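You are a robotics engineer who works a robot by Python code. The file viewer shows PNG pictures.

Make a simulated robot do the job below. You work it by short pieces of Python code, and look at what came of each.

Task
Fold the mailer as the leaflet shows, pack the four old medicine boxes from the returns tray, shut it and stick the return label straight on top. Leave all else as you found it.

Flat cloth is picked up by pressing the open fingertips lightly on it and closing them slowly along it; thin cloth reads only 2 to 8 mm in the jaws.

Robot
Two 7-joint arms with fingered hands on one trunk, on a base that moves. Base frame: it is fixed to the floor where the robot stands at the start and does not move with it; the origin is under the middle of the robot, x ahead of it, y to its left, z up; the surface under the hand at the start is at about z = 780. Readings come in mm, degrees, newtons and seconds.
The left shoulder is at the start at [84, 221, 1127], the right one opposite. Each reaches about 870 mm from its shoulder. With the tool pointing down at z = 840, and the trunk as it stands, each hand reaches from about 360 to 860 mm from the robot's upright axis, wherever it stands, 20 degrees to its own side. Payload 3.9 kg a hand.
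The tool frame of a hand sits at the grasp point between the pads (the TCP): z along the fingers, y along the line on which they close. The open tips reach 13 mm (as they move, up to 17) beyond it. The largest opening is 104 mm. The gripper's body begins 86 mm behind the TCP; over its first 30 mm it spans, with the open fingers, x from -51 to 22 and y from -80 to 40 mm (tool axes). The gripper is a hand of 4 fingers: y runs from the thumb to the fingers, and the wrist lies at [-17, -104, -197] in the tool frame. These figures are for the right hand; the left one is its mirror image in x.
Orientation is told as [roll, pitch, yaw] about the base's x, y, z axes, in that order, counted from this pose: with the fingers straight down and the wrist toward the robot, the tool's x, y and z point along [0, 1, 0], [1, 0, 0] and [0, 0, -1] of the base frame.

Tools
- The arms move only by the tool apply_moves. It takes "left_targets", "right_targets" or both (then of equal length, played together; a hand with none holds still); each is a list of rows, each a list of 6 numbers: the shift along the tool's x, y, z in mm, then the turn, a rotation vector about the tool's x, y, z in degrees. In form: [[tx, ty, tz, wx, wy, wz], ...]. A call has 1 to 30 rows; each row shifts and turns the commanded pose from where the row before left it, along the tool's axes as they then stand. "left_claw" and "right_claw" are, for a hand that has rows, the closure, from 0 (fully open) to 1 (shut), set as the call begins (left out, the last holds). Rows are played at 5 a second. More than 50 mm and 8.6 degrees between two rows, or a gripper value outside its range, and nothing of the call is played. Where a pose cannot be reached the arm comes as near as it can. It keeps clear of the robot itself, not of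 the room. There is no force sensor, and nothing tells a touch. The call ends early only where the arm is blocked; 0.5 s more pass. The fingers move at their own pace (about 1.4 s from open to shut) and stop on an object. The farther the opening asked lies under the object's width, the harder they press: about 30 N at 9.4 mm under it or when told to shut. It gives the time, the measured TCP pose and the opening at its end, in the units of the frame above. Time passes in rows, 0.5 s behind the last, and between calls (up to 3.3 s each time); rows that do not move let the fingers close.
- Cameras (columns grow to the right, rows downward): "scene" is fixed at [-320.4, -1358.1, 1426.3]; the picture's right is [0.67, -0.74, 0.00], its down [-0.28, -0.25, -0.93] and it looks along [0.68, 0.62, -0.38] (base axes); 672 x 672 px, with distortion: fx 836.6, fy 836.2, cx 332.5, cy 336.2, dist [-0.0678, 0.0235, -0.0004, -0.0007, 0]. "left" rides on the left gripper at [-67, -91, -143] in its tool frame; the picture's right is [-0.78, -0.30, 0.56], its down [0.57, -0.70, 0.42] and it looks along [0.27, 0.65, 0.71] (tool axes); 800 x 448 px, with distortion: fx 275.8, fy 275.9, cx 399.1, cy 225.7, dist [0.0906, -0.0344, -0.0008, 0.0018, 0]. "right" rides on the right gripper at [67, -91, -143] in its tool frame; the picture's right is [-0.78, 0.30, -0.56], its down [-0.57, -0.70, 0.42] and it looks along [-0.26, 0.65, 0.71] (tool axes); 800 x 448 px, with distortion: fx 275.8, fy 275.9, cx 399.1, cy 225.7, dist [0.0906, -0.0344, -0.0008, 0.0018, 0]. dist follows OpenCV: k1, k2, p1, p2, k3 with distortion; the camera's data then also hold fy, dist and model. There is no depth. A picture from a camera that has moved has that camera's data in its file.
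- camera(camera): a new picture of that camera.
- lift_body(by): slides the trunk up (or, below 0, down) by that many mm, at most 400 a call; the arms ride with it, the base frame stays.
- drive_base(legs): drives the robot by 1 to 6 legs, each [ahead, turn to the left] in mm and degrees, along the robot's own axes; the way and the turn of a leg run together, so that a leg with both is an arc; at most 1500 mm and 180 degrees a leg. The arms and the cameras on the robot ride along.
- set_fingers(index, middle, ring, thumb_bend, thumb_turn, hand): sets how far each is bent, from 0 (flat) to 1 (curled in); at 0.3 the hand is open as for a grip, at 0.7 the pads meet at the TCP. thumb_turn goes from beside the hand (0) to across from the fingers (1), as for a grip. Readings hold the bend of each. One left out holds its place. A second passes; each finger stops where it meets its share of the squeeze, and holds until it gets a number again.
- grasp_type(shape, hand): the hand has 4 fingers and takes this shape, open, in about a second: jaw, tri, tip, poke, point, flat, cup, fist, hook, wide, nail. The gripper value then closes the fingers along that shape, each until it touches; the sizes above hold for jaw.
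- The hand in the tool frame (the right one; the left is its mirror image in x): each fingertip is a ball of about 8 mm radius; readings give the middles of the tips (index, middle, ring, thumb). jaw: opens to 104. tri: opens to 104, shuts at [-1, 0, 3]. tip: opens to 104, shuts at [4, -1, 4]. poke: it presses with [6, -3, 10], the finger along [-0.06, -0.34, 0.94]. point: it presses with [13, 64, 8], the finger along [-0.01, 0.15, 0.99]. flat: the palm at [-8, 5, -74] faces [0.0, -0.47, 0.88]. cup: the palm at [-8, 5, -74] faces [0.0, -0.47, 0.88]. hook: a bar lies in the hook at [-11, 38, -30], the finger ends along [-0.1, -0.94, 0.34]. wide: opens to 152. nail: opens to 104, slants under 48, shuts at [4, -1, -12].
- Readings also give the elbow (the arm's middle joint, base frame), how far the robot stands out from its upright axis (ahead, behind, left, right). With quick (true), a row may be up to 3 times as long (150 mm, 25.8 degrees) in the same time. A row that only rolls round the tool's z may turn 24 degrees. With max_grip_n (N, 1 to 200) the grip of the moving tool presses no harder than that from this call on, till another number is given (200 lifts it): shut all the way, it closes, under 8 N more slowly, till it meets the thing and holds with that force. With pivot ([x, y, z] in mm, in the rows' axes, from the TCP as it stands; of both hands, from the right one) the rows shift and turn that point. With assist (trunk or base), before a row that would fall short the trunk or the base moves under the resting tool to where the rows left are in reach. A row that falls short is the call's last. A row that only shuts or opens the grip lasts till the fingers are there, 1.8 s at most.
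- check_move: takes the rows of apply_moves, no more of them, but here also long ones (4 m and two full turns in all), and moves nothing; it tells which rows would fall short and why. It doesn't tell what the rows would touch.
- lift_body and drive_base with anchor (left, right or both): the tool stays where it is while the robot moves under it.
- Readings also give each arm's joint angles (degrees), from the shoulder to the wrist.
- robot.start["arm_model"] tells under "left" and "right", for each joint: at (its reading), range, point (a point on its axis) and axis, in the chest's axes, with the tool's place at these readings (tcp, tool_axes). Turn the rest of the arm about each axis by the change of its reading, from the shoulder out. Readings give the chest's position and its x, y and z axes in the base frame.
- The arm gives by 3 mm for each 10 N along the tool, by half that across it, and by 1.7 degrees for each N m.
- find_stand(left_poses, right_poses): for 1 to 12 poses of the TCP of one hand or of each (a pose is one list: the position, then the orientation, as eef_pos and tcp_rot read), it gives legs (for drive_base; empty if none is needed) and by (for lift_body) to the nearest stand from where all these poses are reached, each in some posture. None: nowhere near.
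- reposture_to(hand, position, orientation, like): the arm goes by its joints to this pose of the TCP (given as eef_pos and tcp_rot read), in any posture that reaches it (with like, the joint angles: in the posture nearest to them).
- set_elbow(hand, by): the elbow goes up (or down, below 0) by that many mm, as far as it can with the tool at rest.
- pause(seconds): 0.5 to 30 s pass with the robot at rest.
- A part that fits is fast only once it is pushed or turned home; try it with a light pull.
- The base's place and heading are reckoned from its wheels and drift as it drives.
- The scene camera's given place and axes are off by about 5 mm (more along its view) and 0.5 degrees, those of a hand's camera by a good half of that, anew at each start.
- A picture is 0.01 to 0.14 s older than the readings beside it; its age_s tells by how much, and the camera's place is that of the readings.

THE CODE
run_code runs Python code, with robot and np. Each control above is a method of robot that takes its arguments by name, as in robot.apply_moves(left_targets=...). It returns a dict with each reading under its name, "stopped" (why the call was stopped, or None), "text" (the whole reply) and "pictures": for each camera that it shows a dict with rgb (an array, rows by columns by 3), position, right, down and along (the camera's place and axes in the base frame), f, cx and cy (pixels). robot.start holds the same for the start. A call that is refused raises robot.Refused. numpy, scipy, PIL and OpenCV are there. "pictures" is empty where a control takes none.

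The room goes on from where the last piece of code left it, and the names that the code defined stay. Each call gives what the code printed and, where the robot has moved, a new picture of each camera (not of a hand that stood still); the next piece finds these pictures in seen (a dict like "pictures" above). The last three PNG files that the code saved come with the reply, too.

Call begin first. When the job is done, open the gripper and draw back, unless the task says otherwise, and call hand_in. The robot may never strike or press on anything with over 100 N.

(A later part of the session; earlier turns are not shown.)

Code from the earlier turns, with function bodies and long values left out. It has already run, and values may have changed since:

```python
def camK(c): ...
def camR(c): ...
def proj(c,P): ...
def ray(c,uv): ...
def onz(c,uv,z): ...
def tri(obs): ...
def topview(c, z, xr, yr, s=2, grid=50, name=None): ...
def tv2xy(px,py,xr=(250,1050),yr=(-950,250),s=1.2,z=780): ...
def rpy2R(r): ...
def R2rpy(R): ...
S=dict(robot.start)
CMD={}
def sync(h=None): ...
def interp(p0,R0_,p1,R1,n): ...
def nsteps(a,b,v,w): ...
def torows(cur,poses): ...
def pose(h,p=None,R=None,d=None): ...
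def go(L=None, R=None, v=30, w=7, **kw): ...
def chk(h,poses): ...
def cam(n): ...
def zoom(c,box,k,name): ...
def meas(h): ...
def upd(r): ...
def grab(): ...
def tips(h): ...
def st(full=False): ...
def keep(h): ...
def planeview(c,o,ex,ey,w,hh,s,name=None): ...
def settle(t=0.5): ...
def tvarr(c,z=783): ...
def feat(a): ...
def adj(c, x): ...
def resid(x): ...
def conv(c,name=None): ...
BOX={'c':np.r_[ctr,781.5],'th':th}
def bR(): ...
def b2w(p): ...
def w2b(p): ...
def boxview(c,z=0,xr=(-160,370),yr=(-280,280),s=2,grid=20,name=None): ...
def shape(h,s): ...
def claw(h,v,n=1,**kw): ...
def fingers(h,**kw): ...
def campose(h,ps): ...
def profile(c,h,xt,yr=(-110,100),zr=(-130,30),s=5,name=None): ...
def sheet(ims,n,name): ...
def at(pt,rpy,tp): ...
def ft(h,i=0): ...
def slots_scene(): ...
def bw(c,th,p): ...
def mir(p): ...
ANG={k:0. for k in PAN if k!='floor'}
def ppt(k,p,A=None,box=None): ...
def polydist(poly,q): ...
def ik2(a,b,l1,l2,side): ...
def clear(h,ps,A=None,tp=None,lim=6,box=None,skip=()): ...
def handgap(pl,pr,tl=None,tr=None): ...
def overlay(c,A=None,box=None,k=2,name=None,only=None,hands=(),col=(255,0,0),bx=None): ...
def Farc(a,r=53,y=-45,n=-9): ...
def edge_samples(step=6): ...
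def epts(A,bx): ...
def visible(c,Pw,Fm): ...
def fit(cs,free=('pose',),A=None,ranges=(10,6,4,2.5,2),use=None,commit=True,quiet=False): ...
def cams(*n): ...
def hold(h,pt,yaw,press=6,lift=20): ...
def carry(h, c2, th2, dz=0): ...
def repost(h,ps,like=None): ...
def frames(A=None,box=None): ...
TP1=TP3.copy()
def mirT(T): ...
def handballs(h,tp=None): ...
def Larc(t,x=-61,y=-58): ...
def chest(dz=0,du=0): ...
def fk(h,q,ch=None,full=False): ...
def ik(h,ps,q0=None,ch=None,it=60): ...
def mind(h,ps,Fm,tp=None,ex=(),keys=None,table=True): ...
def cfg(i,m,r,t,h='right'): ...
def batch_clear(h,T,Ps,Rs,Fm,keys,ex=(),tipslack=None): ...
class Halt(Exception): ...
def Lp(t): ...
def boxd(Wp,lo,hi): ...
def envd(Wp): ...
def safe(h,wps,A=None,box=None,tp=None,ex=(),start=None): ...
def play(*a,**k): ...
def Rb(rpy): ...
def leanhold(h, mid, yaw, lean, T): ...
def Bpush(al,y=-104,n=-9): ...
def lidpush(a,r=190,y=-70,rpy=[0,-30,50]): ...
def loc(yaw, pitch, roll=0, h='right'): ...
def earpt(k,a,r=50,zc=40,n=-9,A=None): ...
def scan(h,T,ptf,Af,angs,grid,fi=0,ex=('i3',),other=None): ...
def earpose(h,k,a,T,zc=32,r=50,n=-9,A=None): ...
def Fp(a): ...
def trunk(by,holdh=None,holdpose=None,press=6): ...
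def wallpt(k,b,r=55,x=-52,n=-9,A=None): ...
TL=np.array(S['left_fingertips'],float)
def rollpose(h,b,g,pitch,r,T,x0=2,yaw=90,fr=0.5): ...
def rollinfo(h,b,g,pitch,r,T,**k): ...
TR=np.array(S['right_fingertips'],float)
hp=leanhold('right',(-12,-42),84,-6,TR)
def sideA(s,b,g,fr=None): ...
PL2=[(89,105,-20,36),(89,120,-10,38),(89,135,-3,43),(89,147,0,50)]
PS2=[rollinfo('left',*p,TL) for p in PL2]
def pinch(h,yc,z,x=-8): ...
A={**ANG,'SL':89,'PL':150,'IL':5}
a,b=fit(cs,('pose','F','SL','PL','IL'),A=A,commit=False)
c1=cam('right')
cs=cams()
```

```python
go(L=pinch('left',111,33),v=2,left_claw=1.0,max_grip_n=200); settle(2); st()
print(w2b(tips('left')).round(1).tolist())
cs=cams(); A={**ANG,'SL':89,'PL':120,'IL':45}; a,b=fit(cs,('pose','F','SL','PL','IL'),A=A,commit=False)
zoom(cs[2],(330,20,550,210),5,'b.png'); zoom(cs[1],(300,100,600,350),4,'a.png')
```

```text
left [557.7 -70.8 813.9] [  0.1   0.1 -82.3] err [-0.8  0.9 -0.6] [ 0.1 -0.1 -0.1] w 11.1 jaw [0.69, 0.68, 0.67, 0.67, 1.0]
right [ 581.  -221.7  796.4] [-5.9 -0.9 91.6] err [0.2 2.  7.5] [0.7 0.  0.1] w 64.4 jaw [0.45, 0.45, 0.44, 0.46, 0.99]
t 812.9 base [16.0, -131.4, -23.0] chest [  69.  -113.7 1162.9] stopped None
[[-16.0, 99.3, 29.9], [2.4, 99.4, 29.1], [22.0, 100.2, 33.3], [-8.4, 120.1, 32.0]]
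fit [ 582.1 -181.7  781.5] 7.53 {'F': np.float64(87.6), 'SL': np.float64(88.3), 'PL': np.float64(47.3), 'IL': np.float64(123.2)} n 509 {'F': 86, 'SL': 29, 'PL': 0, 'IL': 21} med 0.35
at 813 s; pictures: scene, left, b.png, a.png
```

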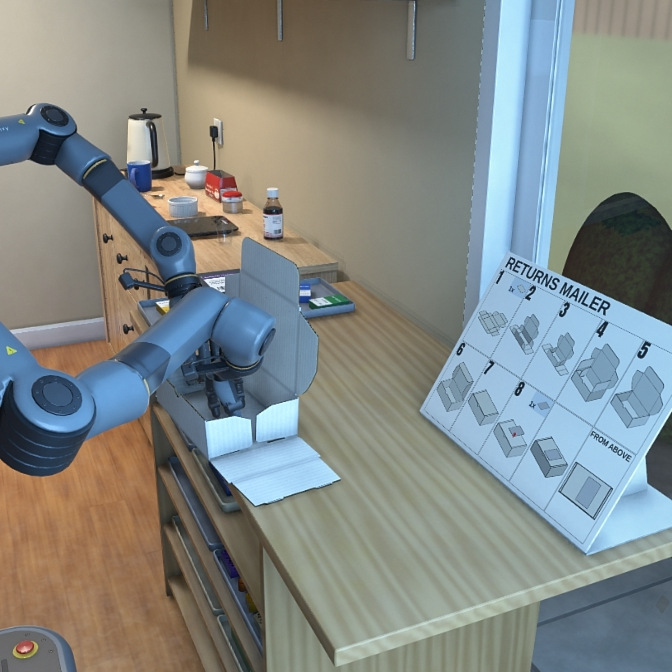

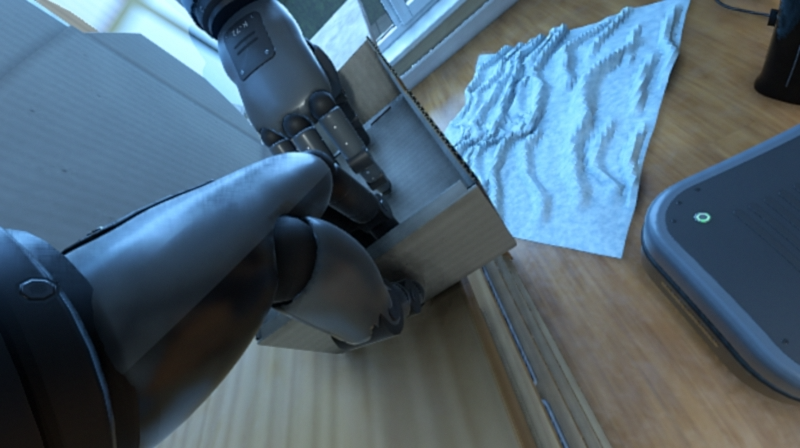

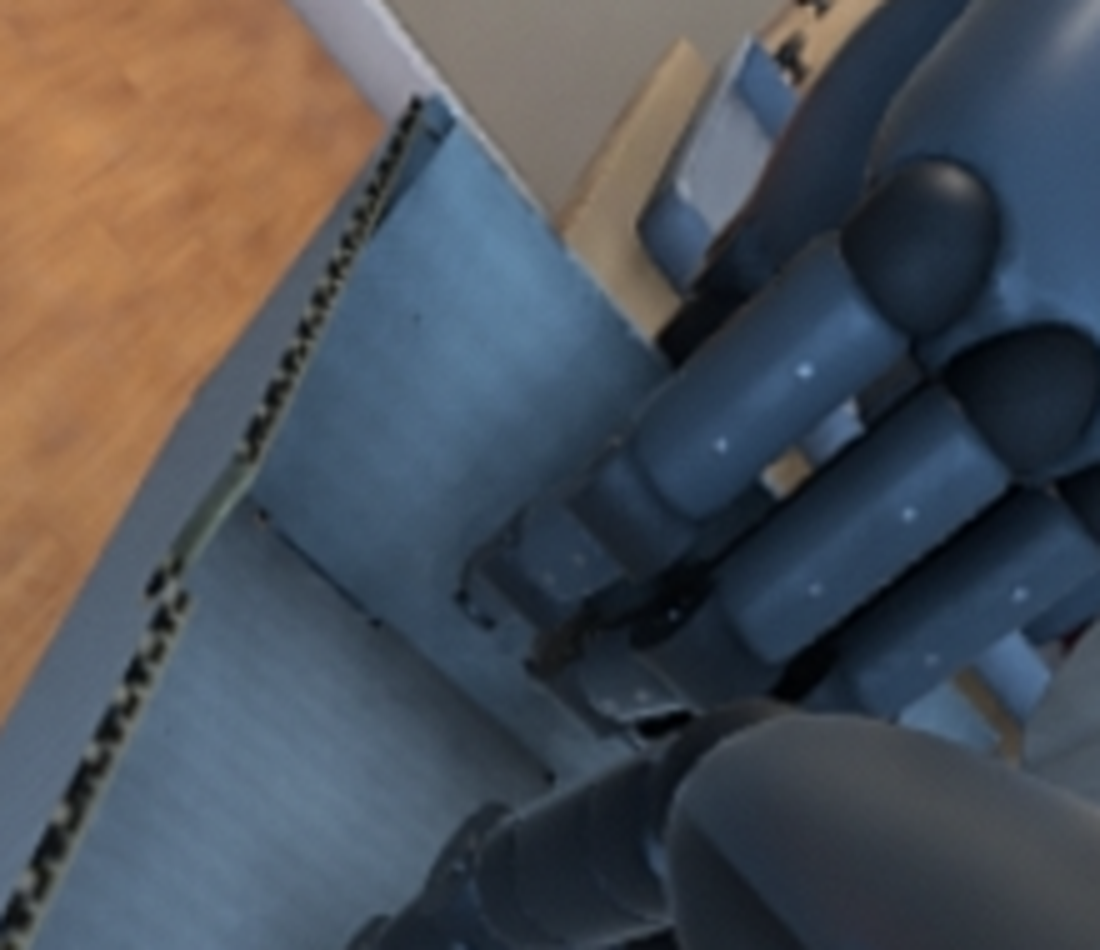

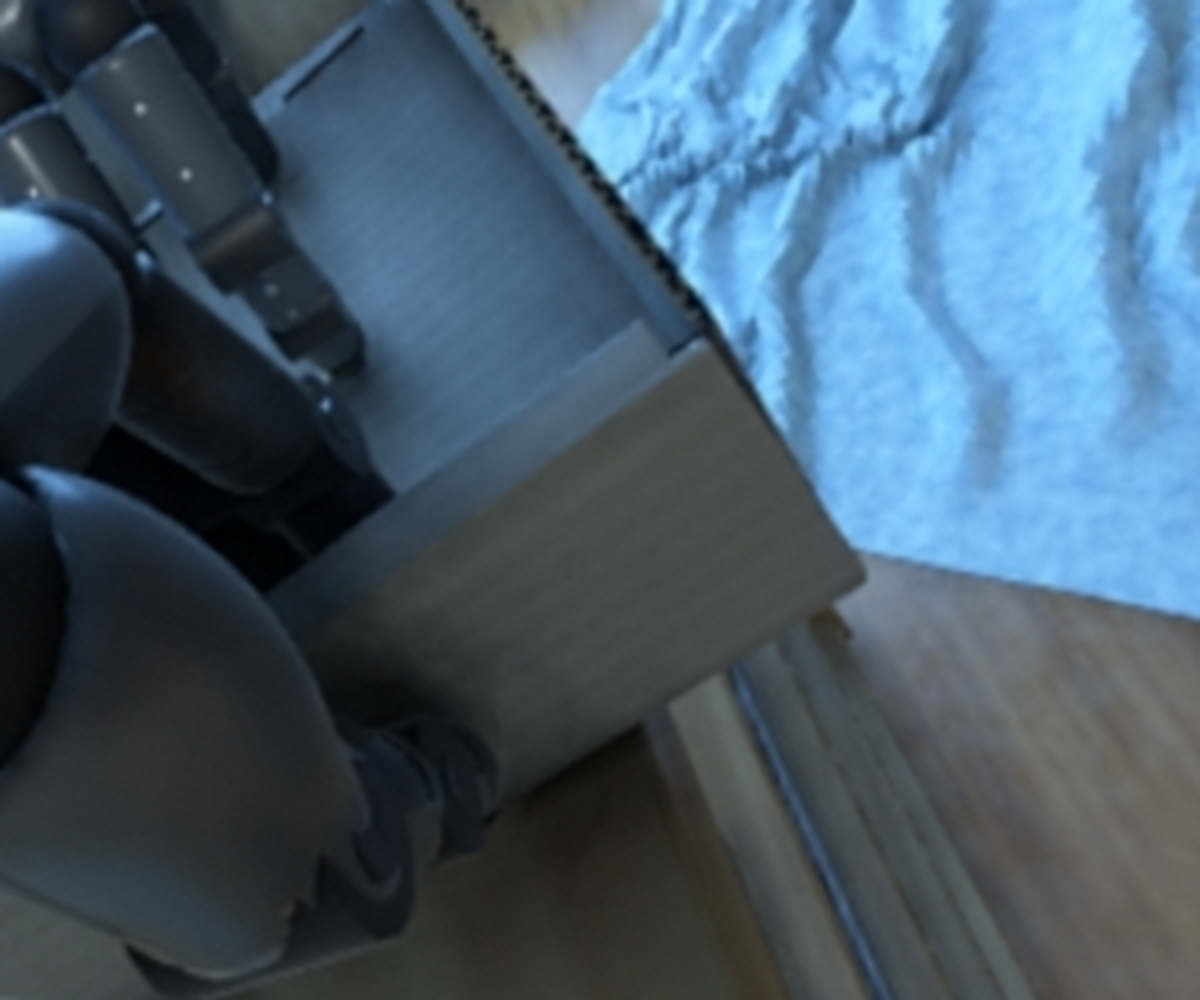

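```python
settle(3)
claw('left',0.7,n=4); settle(1.0)
c1=cam('right'); zoom(c1,(330,20,550,210),5,'c.png')
go(L=pinch('left',111,110),v=15); settle(0.5); st()
cs=cams(); A={**ANG,'SL':89,'PL':90,'IL':90}; a,b=fit(cs,('pose','F','SL','PL','IL','lid'),A=A,commit=False)
zoom(cs[2],(330,20,550,210),5,'b.png'); overlay(cs[1],A=a,bx=b,k=2,name='a.png',only=('SL','PL','IL','F','floor'))
```

```text
left [557.8 -70.  894.2] [  0.3   0.1 -82.3] err [-0.7  1.7  2.7] [ 0.1 -0.3 -0.1] w 30.9 jaw [0.59, 0.58, 0.58, 0.58, 1.0]
right [ 580.8 -221.8  796.3] [-6.  -0.6 91.4] err [0.  1.9 7.4] [ 0.4 -0.1 -0.1] w 64.4 jaw [0.45, 0.45, 0.44, 0.46, 1.0]
t 820.9 base [16.0, -131.4, -23.0] chest [  68.7 -114.1 1162.9] stopped None
fit [ 582.8 -181.8  781.5] 7.52 {'F': np.float64(87.6), 'SL': np.float64(85.3), 'PL': np.float64(52.7), 'IL': np.float64(101.0), 'lid': np.float64(-1.1)} n 551 {'F': 86, 'SL': 28, 'PL': 0, 'IL': 44, 'lid': 5} med 0.31
at 821 s; pictures: scene, left, c.png, b.png, a.png
```

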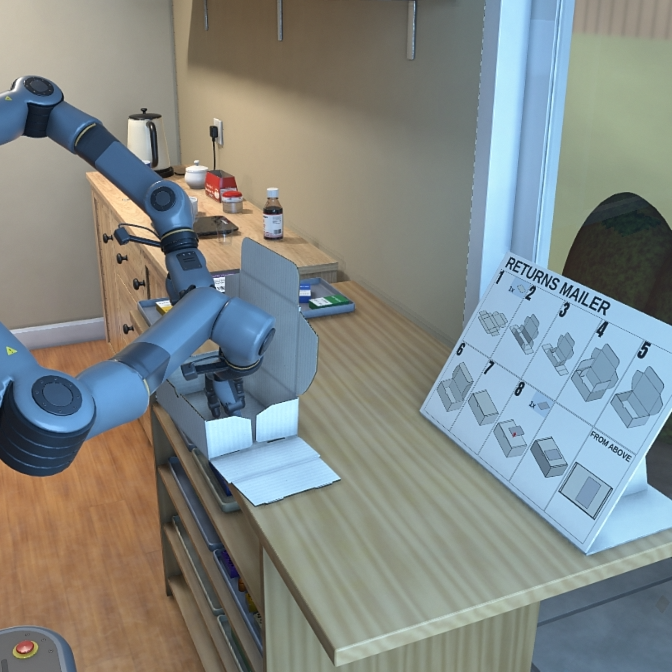

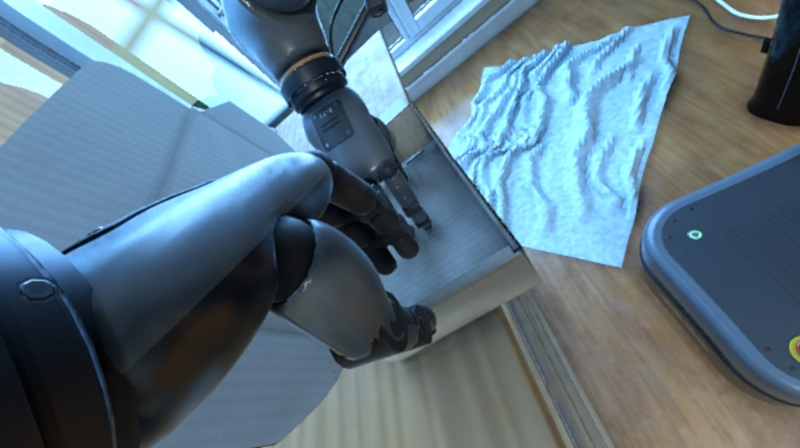

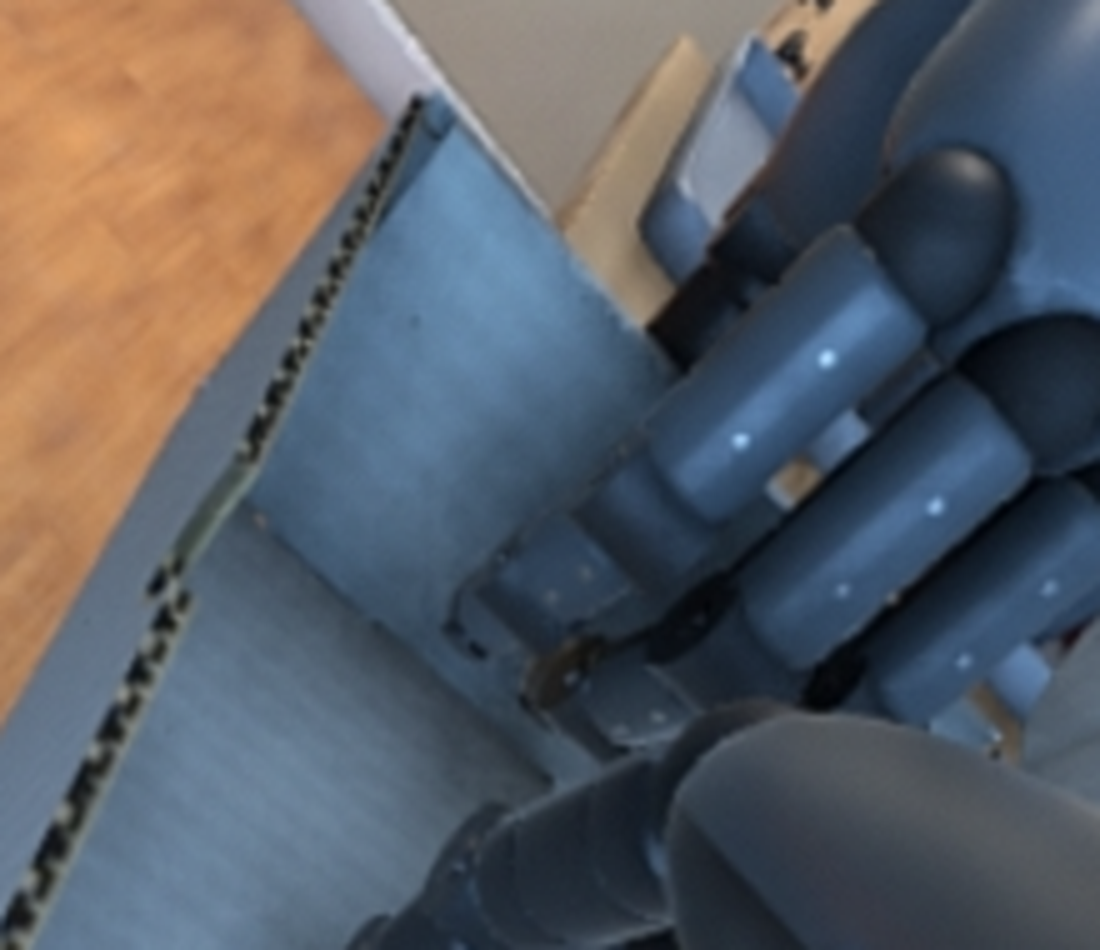

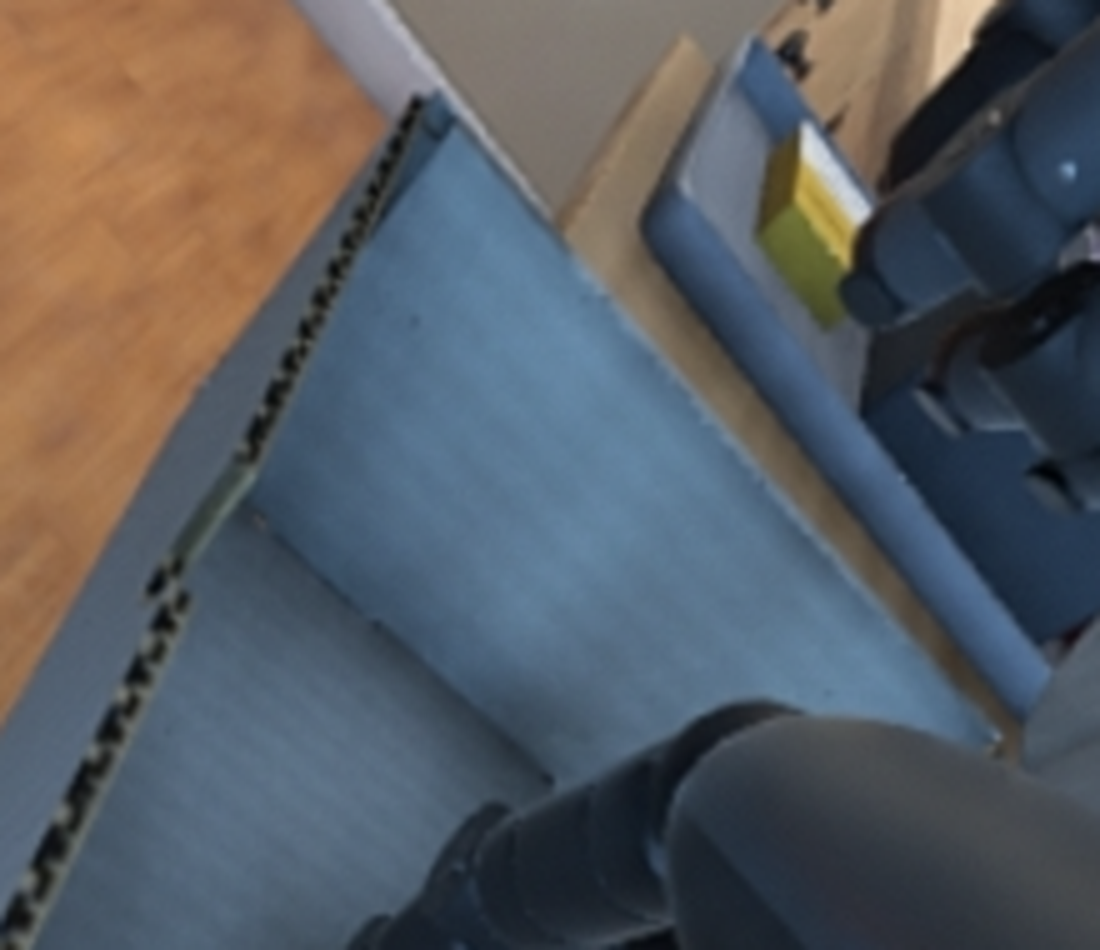

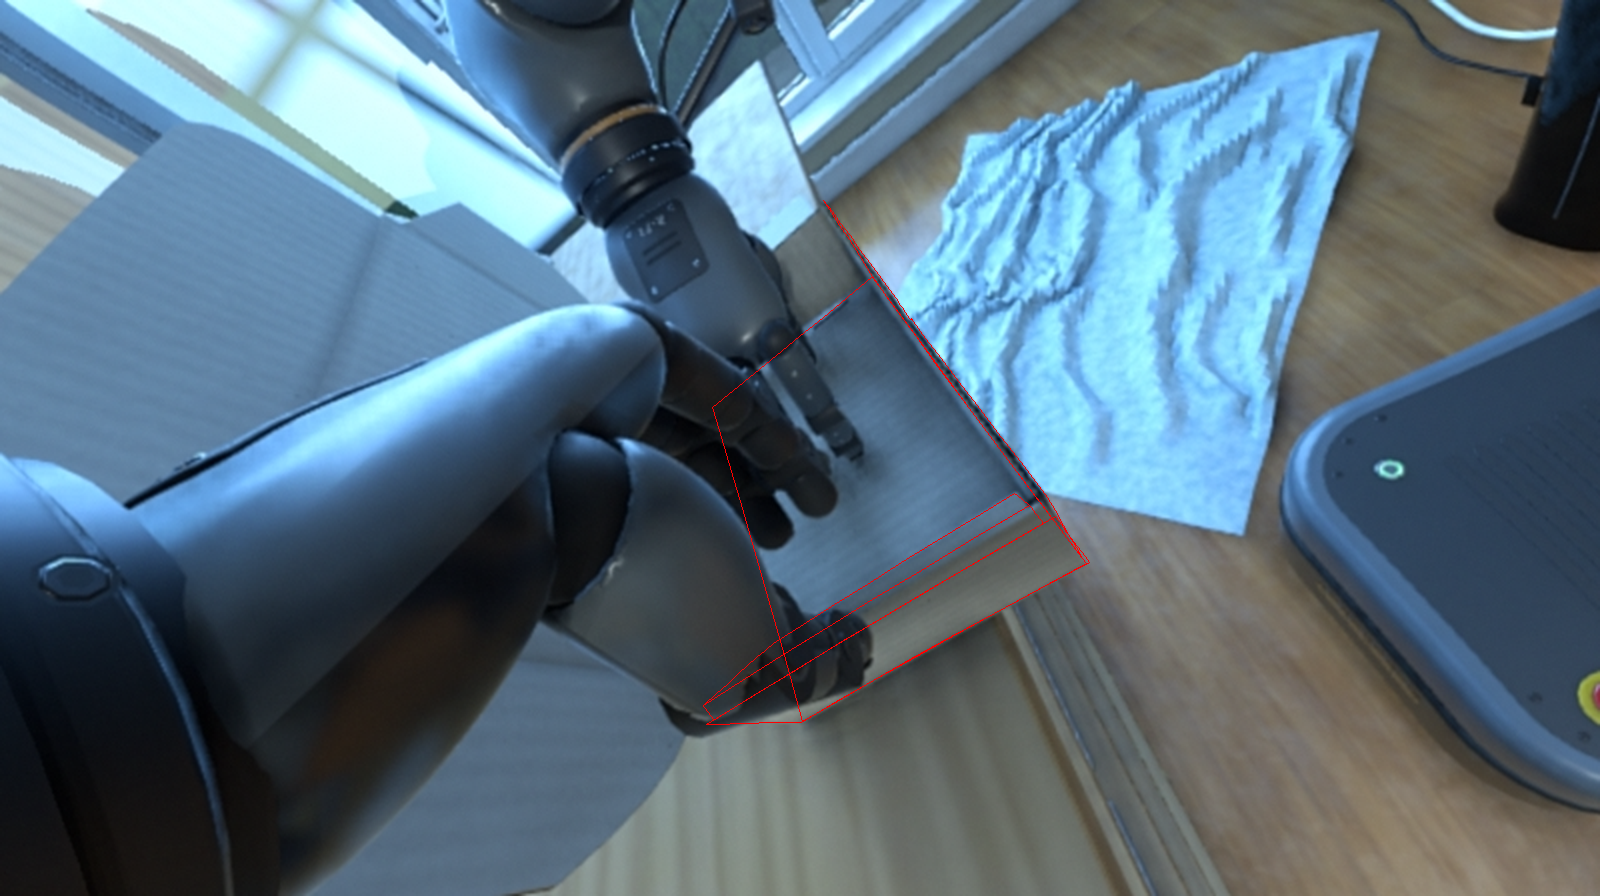

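```python
ANG.update(SL=88.,PL=90.,IL=91.,F=87.6); BOX.update(b)
r1=(hp[0]+[0,0,105],hp[1]); r2=(np.array([470,-330,900.]),rpy2R([0,-20,55]))
print(safe('right',[r1,r2],tp=TR,start=(hp[0]+[0,0,5],hp[1])), handgap(CMD['left'],r1))
go(R=(hp[0]+[0,0,15],hp[1]),v=7); go(R=[r1,r2],v=25,w=6)
go(L=pinch('left',112,40,x=-10),v=15); claw('left',1.0,n=4,max_grip_n=20); settle(0.5)
print(w2b(tips('left')).round(1).tolist())
pc=carry('left',(581,-145),-8.0,dz=0.5)
print(chk('left',[pc]))
go(L=pc,v=6,w=2); settle(0.5); st()
BOX['c']=np.array([581,-145,781.5]); BOX['th']=-8.
cs=cams(); a,b=fit(cs,('pose','F','lid'),ranges=(16,10,6,4,2.5,2))
overlay(cs[0],box=(100,200,510,520),k=3,name='a.png'); overlay(cs[2],k=2,name='b.png')
```

```text
((13.7, 'floor', 'i3', 0), (285.8, 'leaf', 'r3', 0)) (29.8, 'm1', 'm1')
[[-16.7, 104.4, 38.8], [1.4, 102.3, 40.1], [20.0, 103.3, 42.6], [-9.9, 124.4, 39.4]]
every row is in reach
left fingertips at the last pose, as now bent (base frame): [[510.0, -271.0, 820.0], [526.0, -282.0, 821.0], [542.0, -292.0, 824.0], [528.0, -259.0, 822.0]]
left [586.4 -31.1 823.2] [  0.3   0.  -98.2] err [-0.3  1.6  1.2] [-0.  -0.3 -0.2] w 5.7 jaw [0.69, 0.69, 0.7, 0.67, 1.0]
right [ 470.8 -329.2  897.4] [ -0.2 -19.8  54.9] err [ 0.8  0.8 -2.6] [-0.3 -0.  -0.2] w 66.1 jaw [0.44, 0.44, 0.44, 0.45, 0.99]
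t 832.2 base [16.0, -131.4, -23.0] chest [  70.  -115.1 1163.7] stopped None
fit [ 583.3 -146.   781.5] -6.27 {'F': np.float64(87.7), 'lid': np.float64(-1.3)} n 787 {'F': 84, 'lid': 8} med 0.59
at 832 s; pictures: scene, right, left, a.png, b.png
```

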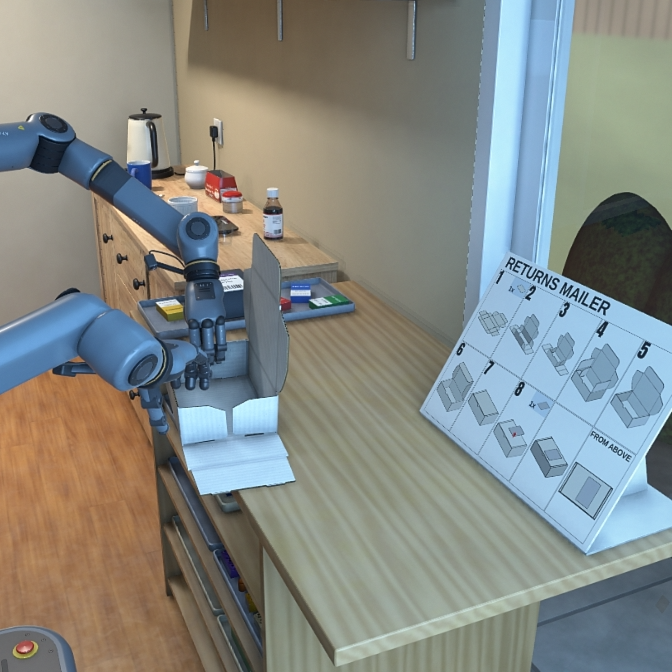

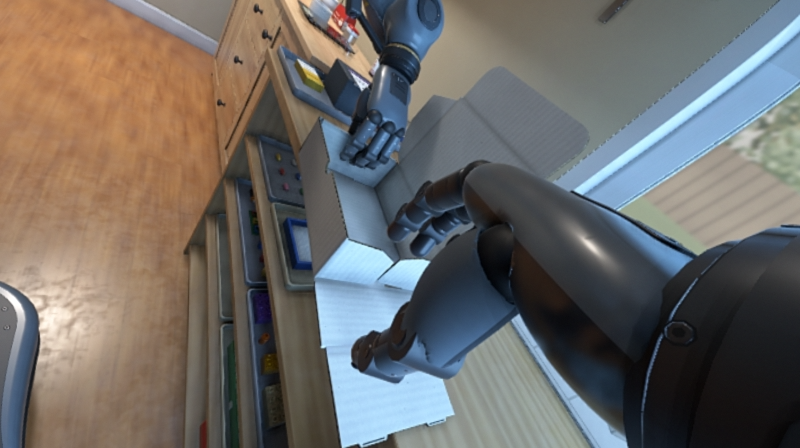

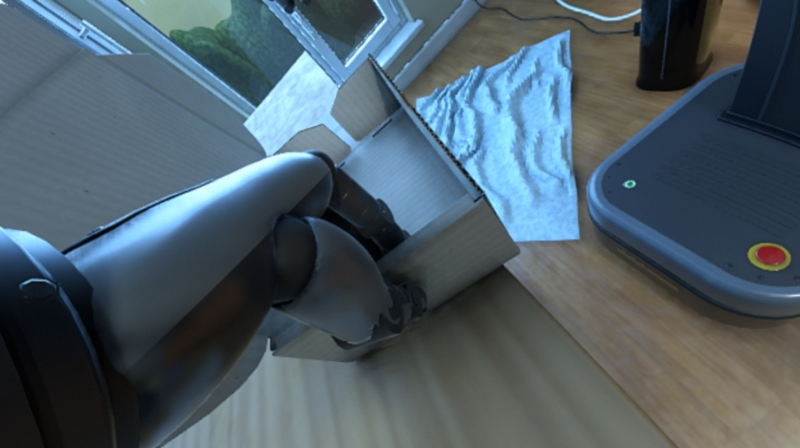

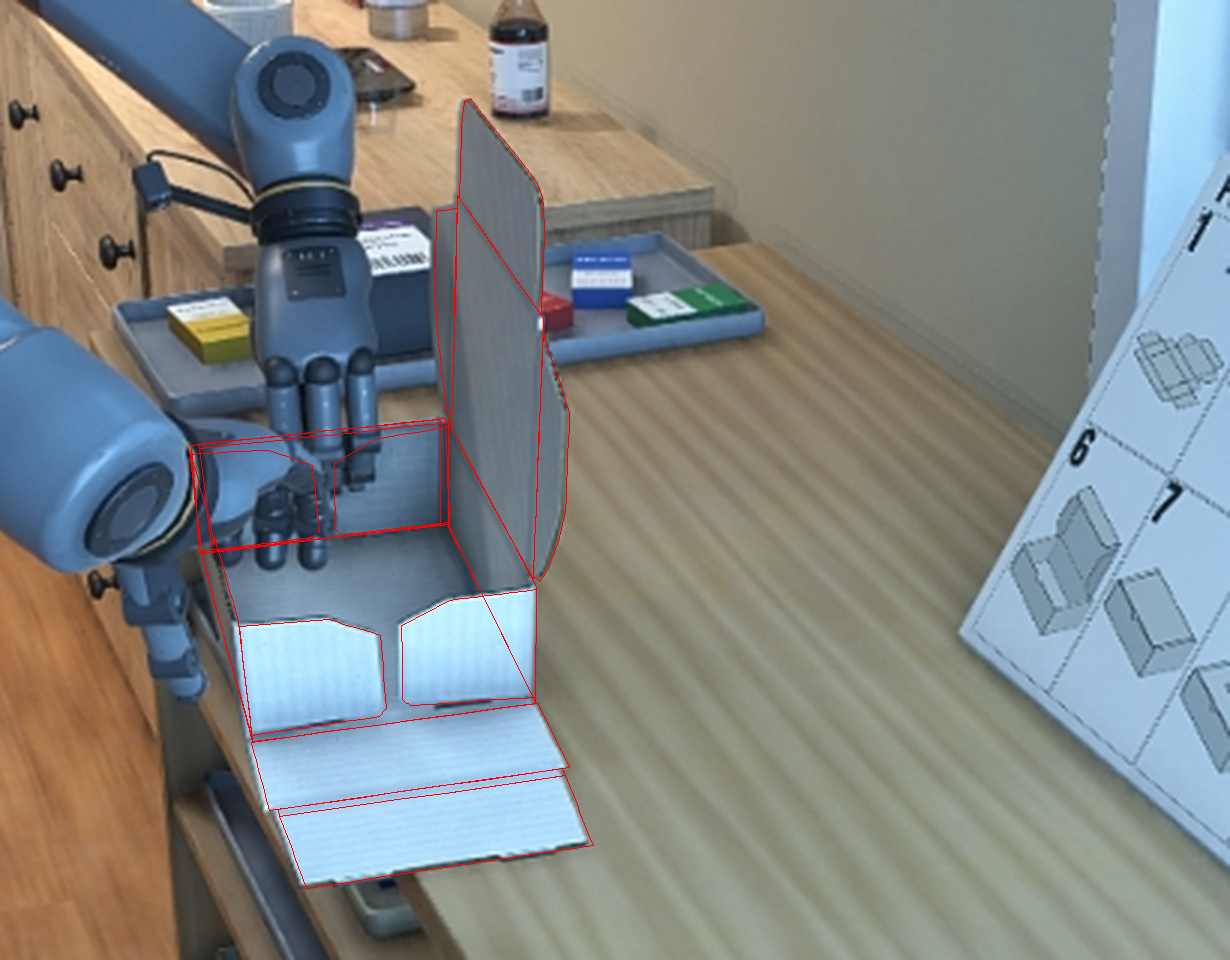

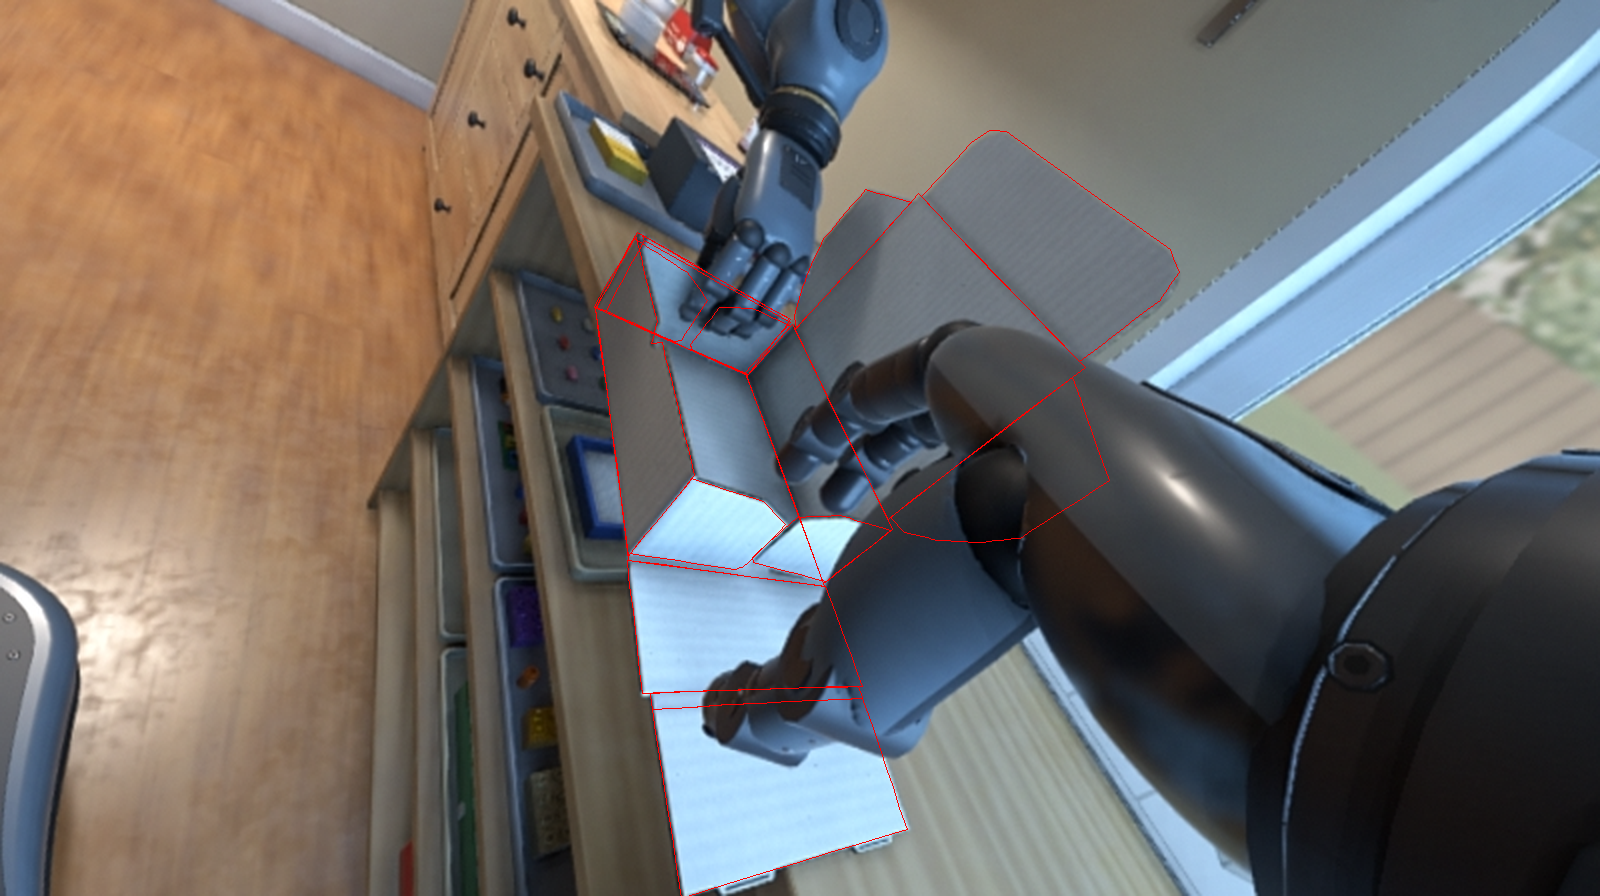

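```python
claw('left',0.7,n=4,max_grip_n=200); settle(0.5)
go(L=pose('left',d=[0,0,55]),v=15); claw('left',0.0,n=4); settle(0.5)
TL=np.array(S['left_fingertips'],float); print(TL)
cs=cams(); fit(cs,('pose','F','lid','eFR','eBR'))
hp=leanhold('left',(-8,-22),-82,6,TL)
ab=(hp[0]+[0,0,85],hp[1]); lo=(hp[0]+[0,0,12],hp[1])
print([w2b(hp[0]+hp[1]@TL[i]).round(0).tolist() for i in range(4)])
print(safe('left',[ab,lo],tp=TL),chk('left',[ab,lo,hp]))
R1=loc(25,-48,0,'right')
pu=at(wallpt('SR',-10,r=46),R1,TP1[0]); pre=(pu[0]+np.array([-60,-10,0]),R1); pre2=(pre[0]+np.array([0,0,90]),R1)
print(wallpt('SR',-10,r=46),safe('right',[pre2,pre,pu],tp=TP1))
print(chk('right',[pre2,pre,pu]+[at(wallpt('SR',b,r=46),R1,TP1[0]) for b in (0,30,60,88)]))
```

```text
[[-11.9  59.1   3.1]
 [ 11.   60.1   3.6]
 [ 35.5  58.4   0.2]
 [ -0.2 -60.6   1. ]]
fit [ 582.5 -146.4  781.5] -6.17 {'F': np.float64(87.8), 'lid': np.float64(-1.6), 'eFR': np.float64(88.7), 'eBR': np.float64(93.9)} n 775 {'F': 83, 'lid': 7, 'eFR': 87, 'eBR': 57} med 0.61
[[-5.0, -82.0, 9.0], [17.0, -80.0, 11.0], [41.0, -75.0, 17.0], [-11.0, 38.0, 10.0]]
((13.0, 'floor', 'i3', 1), (160.2, 'tray', 't3', 0)) every row is in reach
left fingertips at the last pose, as now bent (base frame): [[426.0, -438.0, 793.0], [447.0, -448.0, 794.0], [469.0, -456.0, 800.0], [482.0, -332.0, 794.0]]
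[ 513.6 -299.2  763.8] ((4.6, 'SR', 'i2', 2), (365.1, 'leaf', 'i3', 2))
every row is in reach
right fingertips at the last pose, as now bent (base frame): [[348.0, -456.0, 781.0], [346.0, -478.0, 782.0], [341.0, -500.0, 783.0], [290.0, -462.0, 720.0]]
at 847 s; pictures: scene, left
```

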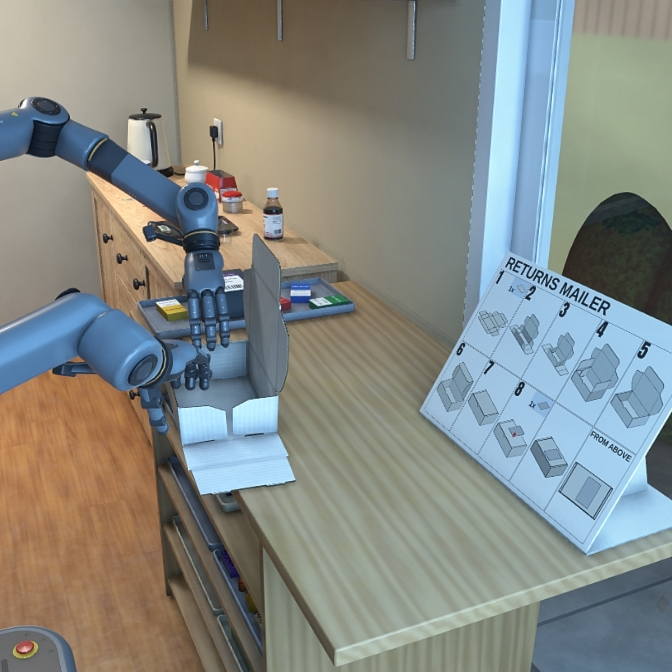

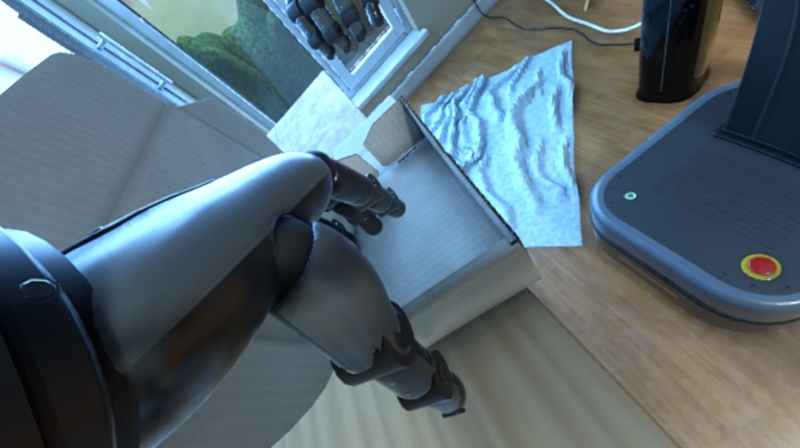

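```python
shape('right','point'); fingers('right',index=0.1); settle(0.5)
TR=np.array(S['right_fingertips'],float); print(TR)
go(R=pre2,v=25,w=6)
go(L=[ab,lo],v=20); go(L=(hp[0]+[0,0,-6],hp[1]),v=5)
TR=np.array(S['right_fingertips'],float); print(TR)
pu=at(wallpt('SR',-12,r=46),R1,TR[0]); pre=(pu[0]+np.array([-60,-10,0]),R1)
go(R=pre,v=20); settle(0.5); st(True)
cs=cams(); fit(cs,('pose','F'))
overlay(cs[2],k=2,name='b.png',hands=('right',),only=('SR','PR','IR','F','floor'))
```

```text
[[ 14.9  84.6 -13.4]
 [-11.2  -7.4 -55.9]
 [-29.9  -9.6 -61.3]
 [ 19.4  29.7 -27.2]]
[[ 14.9  84.6 -13.4]
 [-11.2  -7.4 -55.9]
 [-29.9  -9.6 -61.3]
 [ 19.4  29.7 -27.2]]
left [ 576.5 -169.3  792. ] [  6.   -1.1 -88.3] err [-1.5 -1.3  4.3] [-0.  -0.2 -0.2] w 91.4 jaw [0.31, 0.3, 0.3, 0.4, 0.98]
   joints [83.0, 39.0, -109.3, 84.0, -44.3, 20.9, 113.5] elbow [ 426.2  198.3 1161.3] 
   tips [[566.7, -228.7, 788.8], [589.3, -228.5, 791.2], [613.5, -226.5, 796.6], [574.3, -111.1, 790.4]]
right [ 415.2 -338.6  690.9] [ -0.2 -48.   19.1] err [ 0.8 -0.9  0.4] [-0.1 -0.   0.1] w 42.2 fingers [0.1, 1.0, 1.0, 0.99, 0.87]
   joints [-47.3, 11.6, 4.0, 111.9, 132.5, -35.4, -122.9] elbow [ -64.  -378.5  954.7] 
   tips [[454.4, -309.2, 762.7], [374.9, -364.2, 722.8], [375.7, -383.7, 724.9], [408.6, -320.3, 731.1]]
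t 863.8 base [16.0, -131.4, -23.0] chest [  68.5 -113.6 1163.5] stopped None
fit [ 581.9 -144.5  781.5] -5.97 {'F': np.float64(88.5)} n 621 {'F': 84} med 0.5
at 866 s; pictures: scene, right, left, b.png
```

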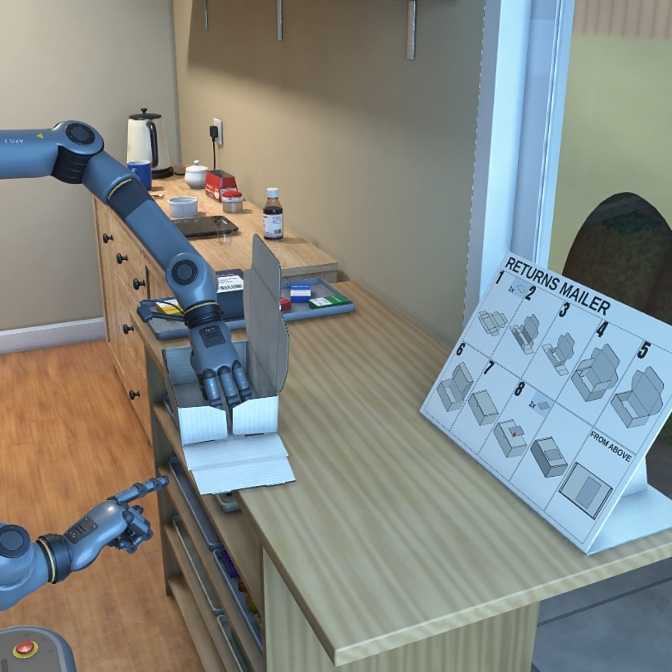

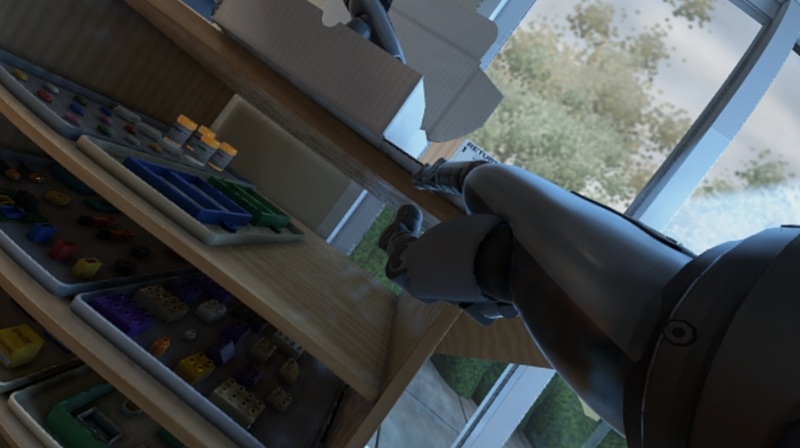

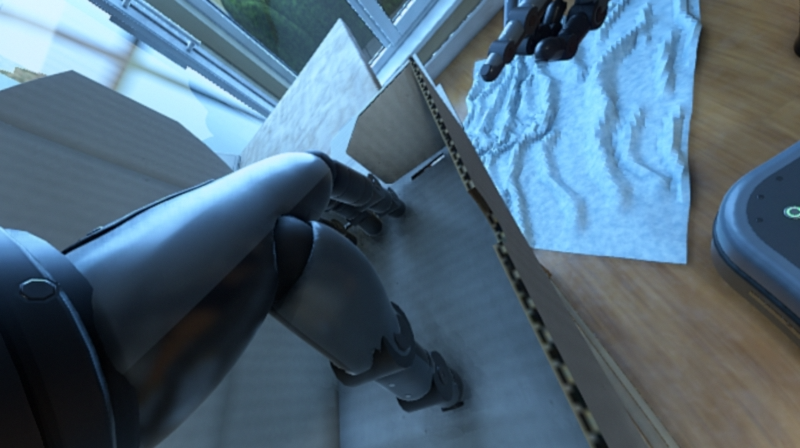

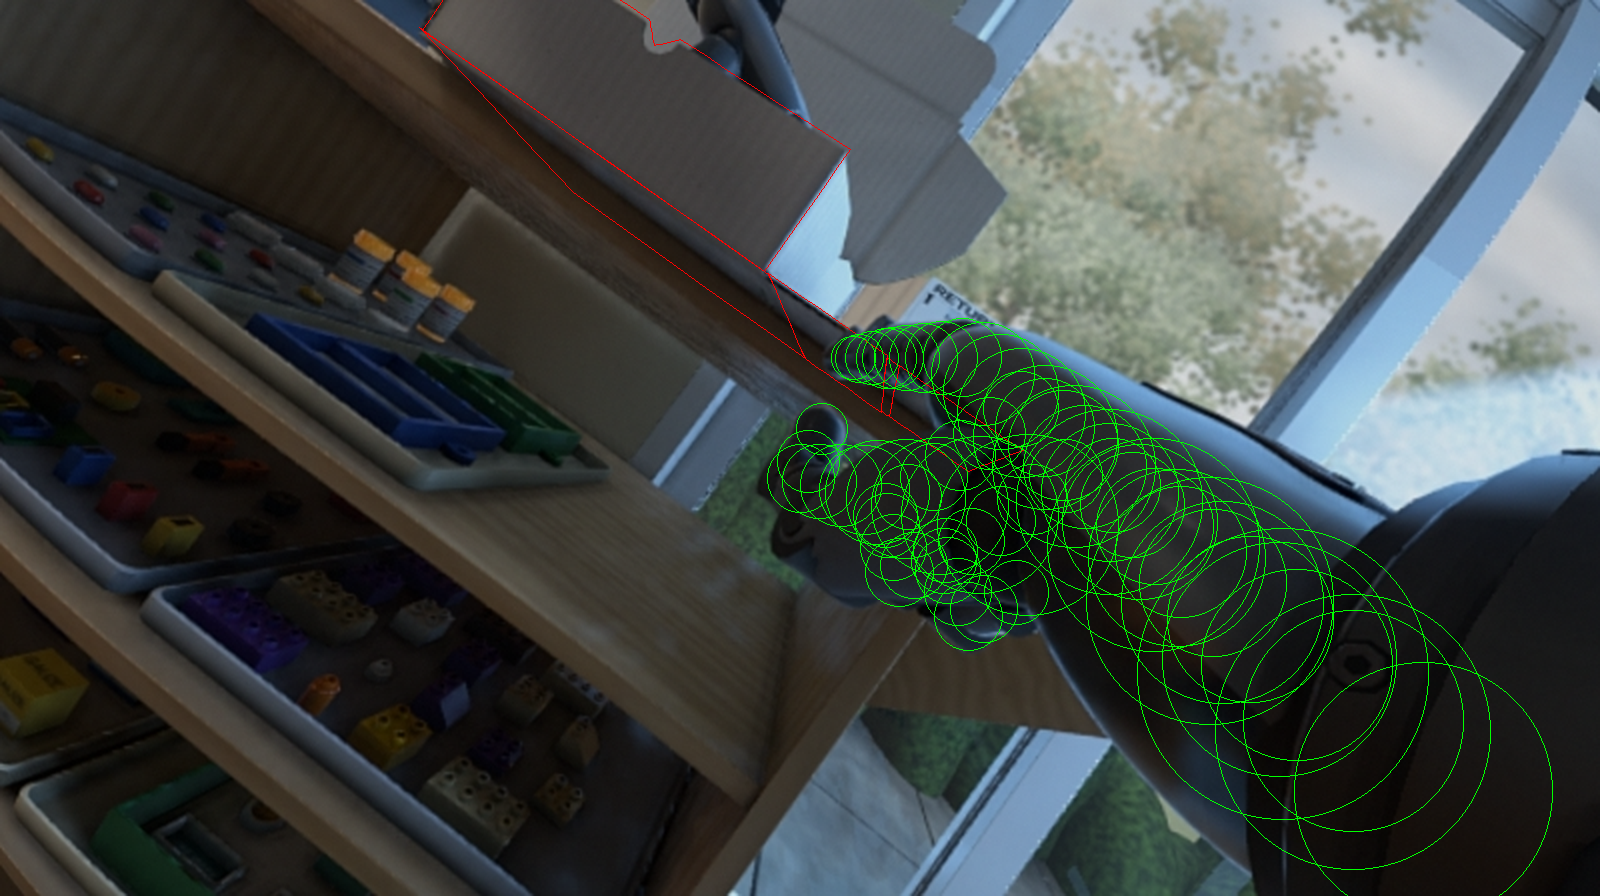

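```python
pu=at(wallpt('SR',-12,r=44),R1,TR[0])
go(R=pu,v=15)
go(R=[at(wallpt('SR',b,r=43+b*0.08),R1,TR[0]) for b in list(range(0,81,10))+[86,91]],v=7); settle(3)
cs=cams(); ANG['SR']=88.
fit(cs,('pose','F','SR')); st(); print(w2b(tips('right')[0]))
settle(1.5)
go(R=[at(wallpt('SR',b,r=43+b*0.08),R1,TR[0]) for b in (80,70,60,50,42)],v=7); settle(0.5)
cs=cams(); a,b=fit(cs,('pose','F','SR'),A={**ANG,'SR':55},commit=False); st(); print(w2b(tips('right')[0]))
```

```text
fit [ 581.9 -144.5  781.5] -5.83 {'F': np.float64(89.3), 'SR': np.float64(90.1)} n 497 {'F': 86, 'SR': 44} med 0.49
left [ 576.7 -169.4  792.1] [  6.3  -1.1 -88.2] err [-1.2 -1.4  4.4] [ 0.  -0.5 -0.1] w 90.0 jaw [0.31, 0.3, 0.3, 0.4, 0.98]
right [ 478.3 -291.   756.3] [  0.  -47.9  18.9] err [ 0.4  0.1 -3. ] [-0.   0.1  0.1] w 50.6 fingers [0.0, 1.0, 1.0, 0.99, 0.87]
t 879.0 base [16.0, -131.4, -23.0] chest [  68.6 -113.8 1163. ] stopped None
[ -52.4 -122.2   61.1]
fit [ 581.9 -144.3  781.5] -5.85 {'F': np.float64(89.1), 'SR': np.float64(57.3)} n 560 {'F': 85, 'SR': 46} med 0.52
left [ 576.6 -169.5  792.1] [  6.2  -1.  -88.2] err [-1.4 -1.6  4.4] [ 0.1 -0.4 -0.1] w 90.2 jaw [0.31, 0.3, 0.3, 0.4, 0.98]
right [ 475.3 -324.4  735.6] [  1.4 -48.7  17.4] err [ 0.2 -0.9  2.4] [ 1.1 -0.4 -0.4] w 56.2 fingers [0.0, 1.0, 1.0, 0.99, 0.87]
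t 887.4 base [16.0, -131.4, -23.0] chest [  68.3 -114.  1163. ] stopped None
[ -54.8 -157.5   50.8]
at 889 s; pictures: scene, right
```

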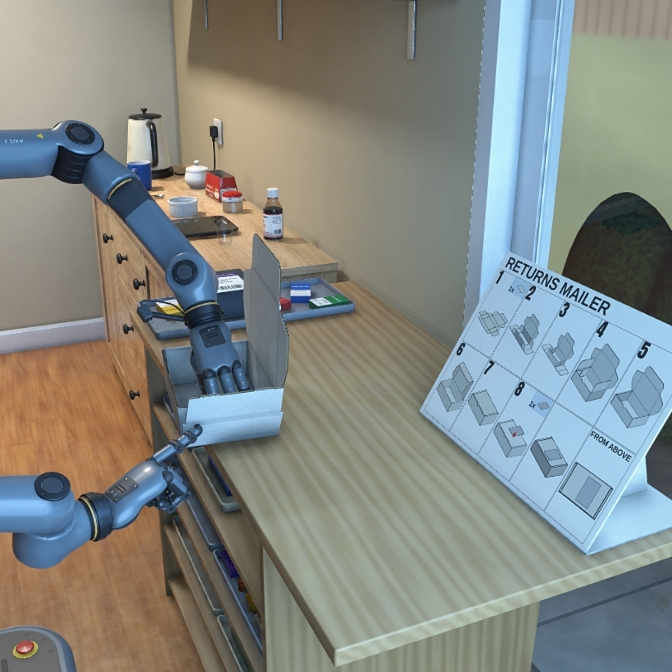

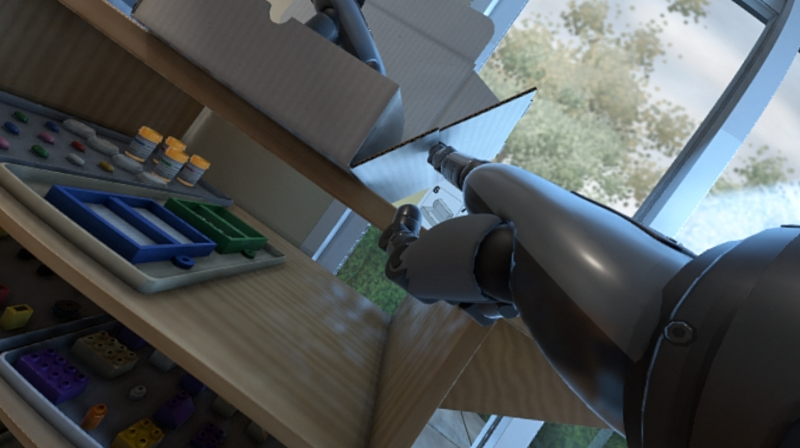

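```python
print(S['right_fingertips'])
zoom(cs[2],(350,80,550,220),6,'a.png'); zoom(cs[0],(140,380,300,480),7,'b.png'); zoom(cs[1],(330,20,560,200),5,'c.png')
```

```text
[[17.5, 101.1, -31.0], [-11.2, -7.4, -55.9], [-29.9, -9.6, -61.3], [19.4, 29.7, -27.2]]
at 889 s; pictures: a.png, b.png, c.png
```

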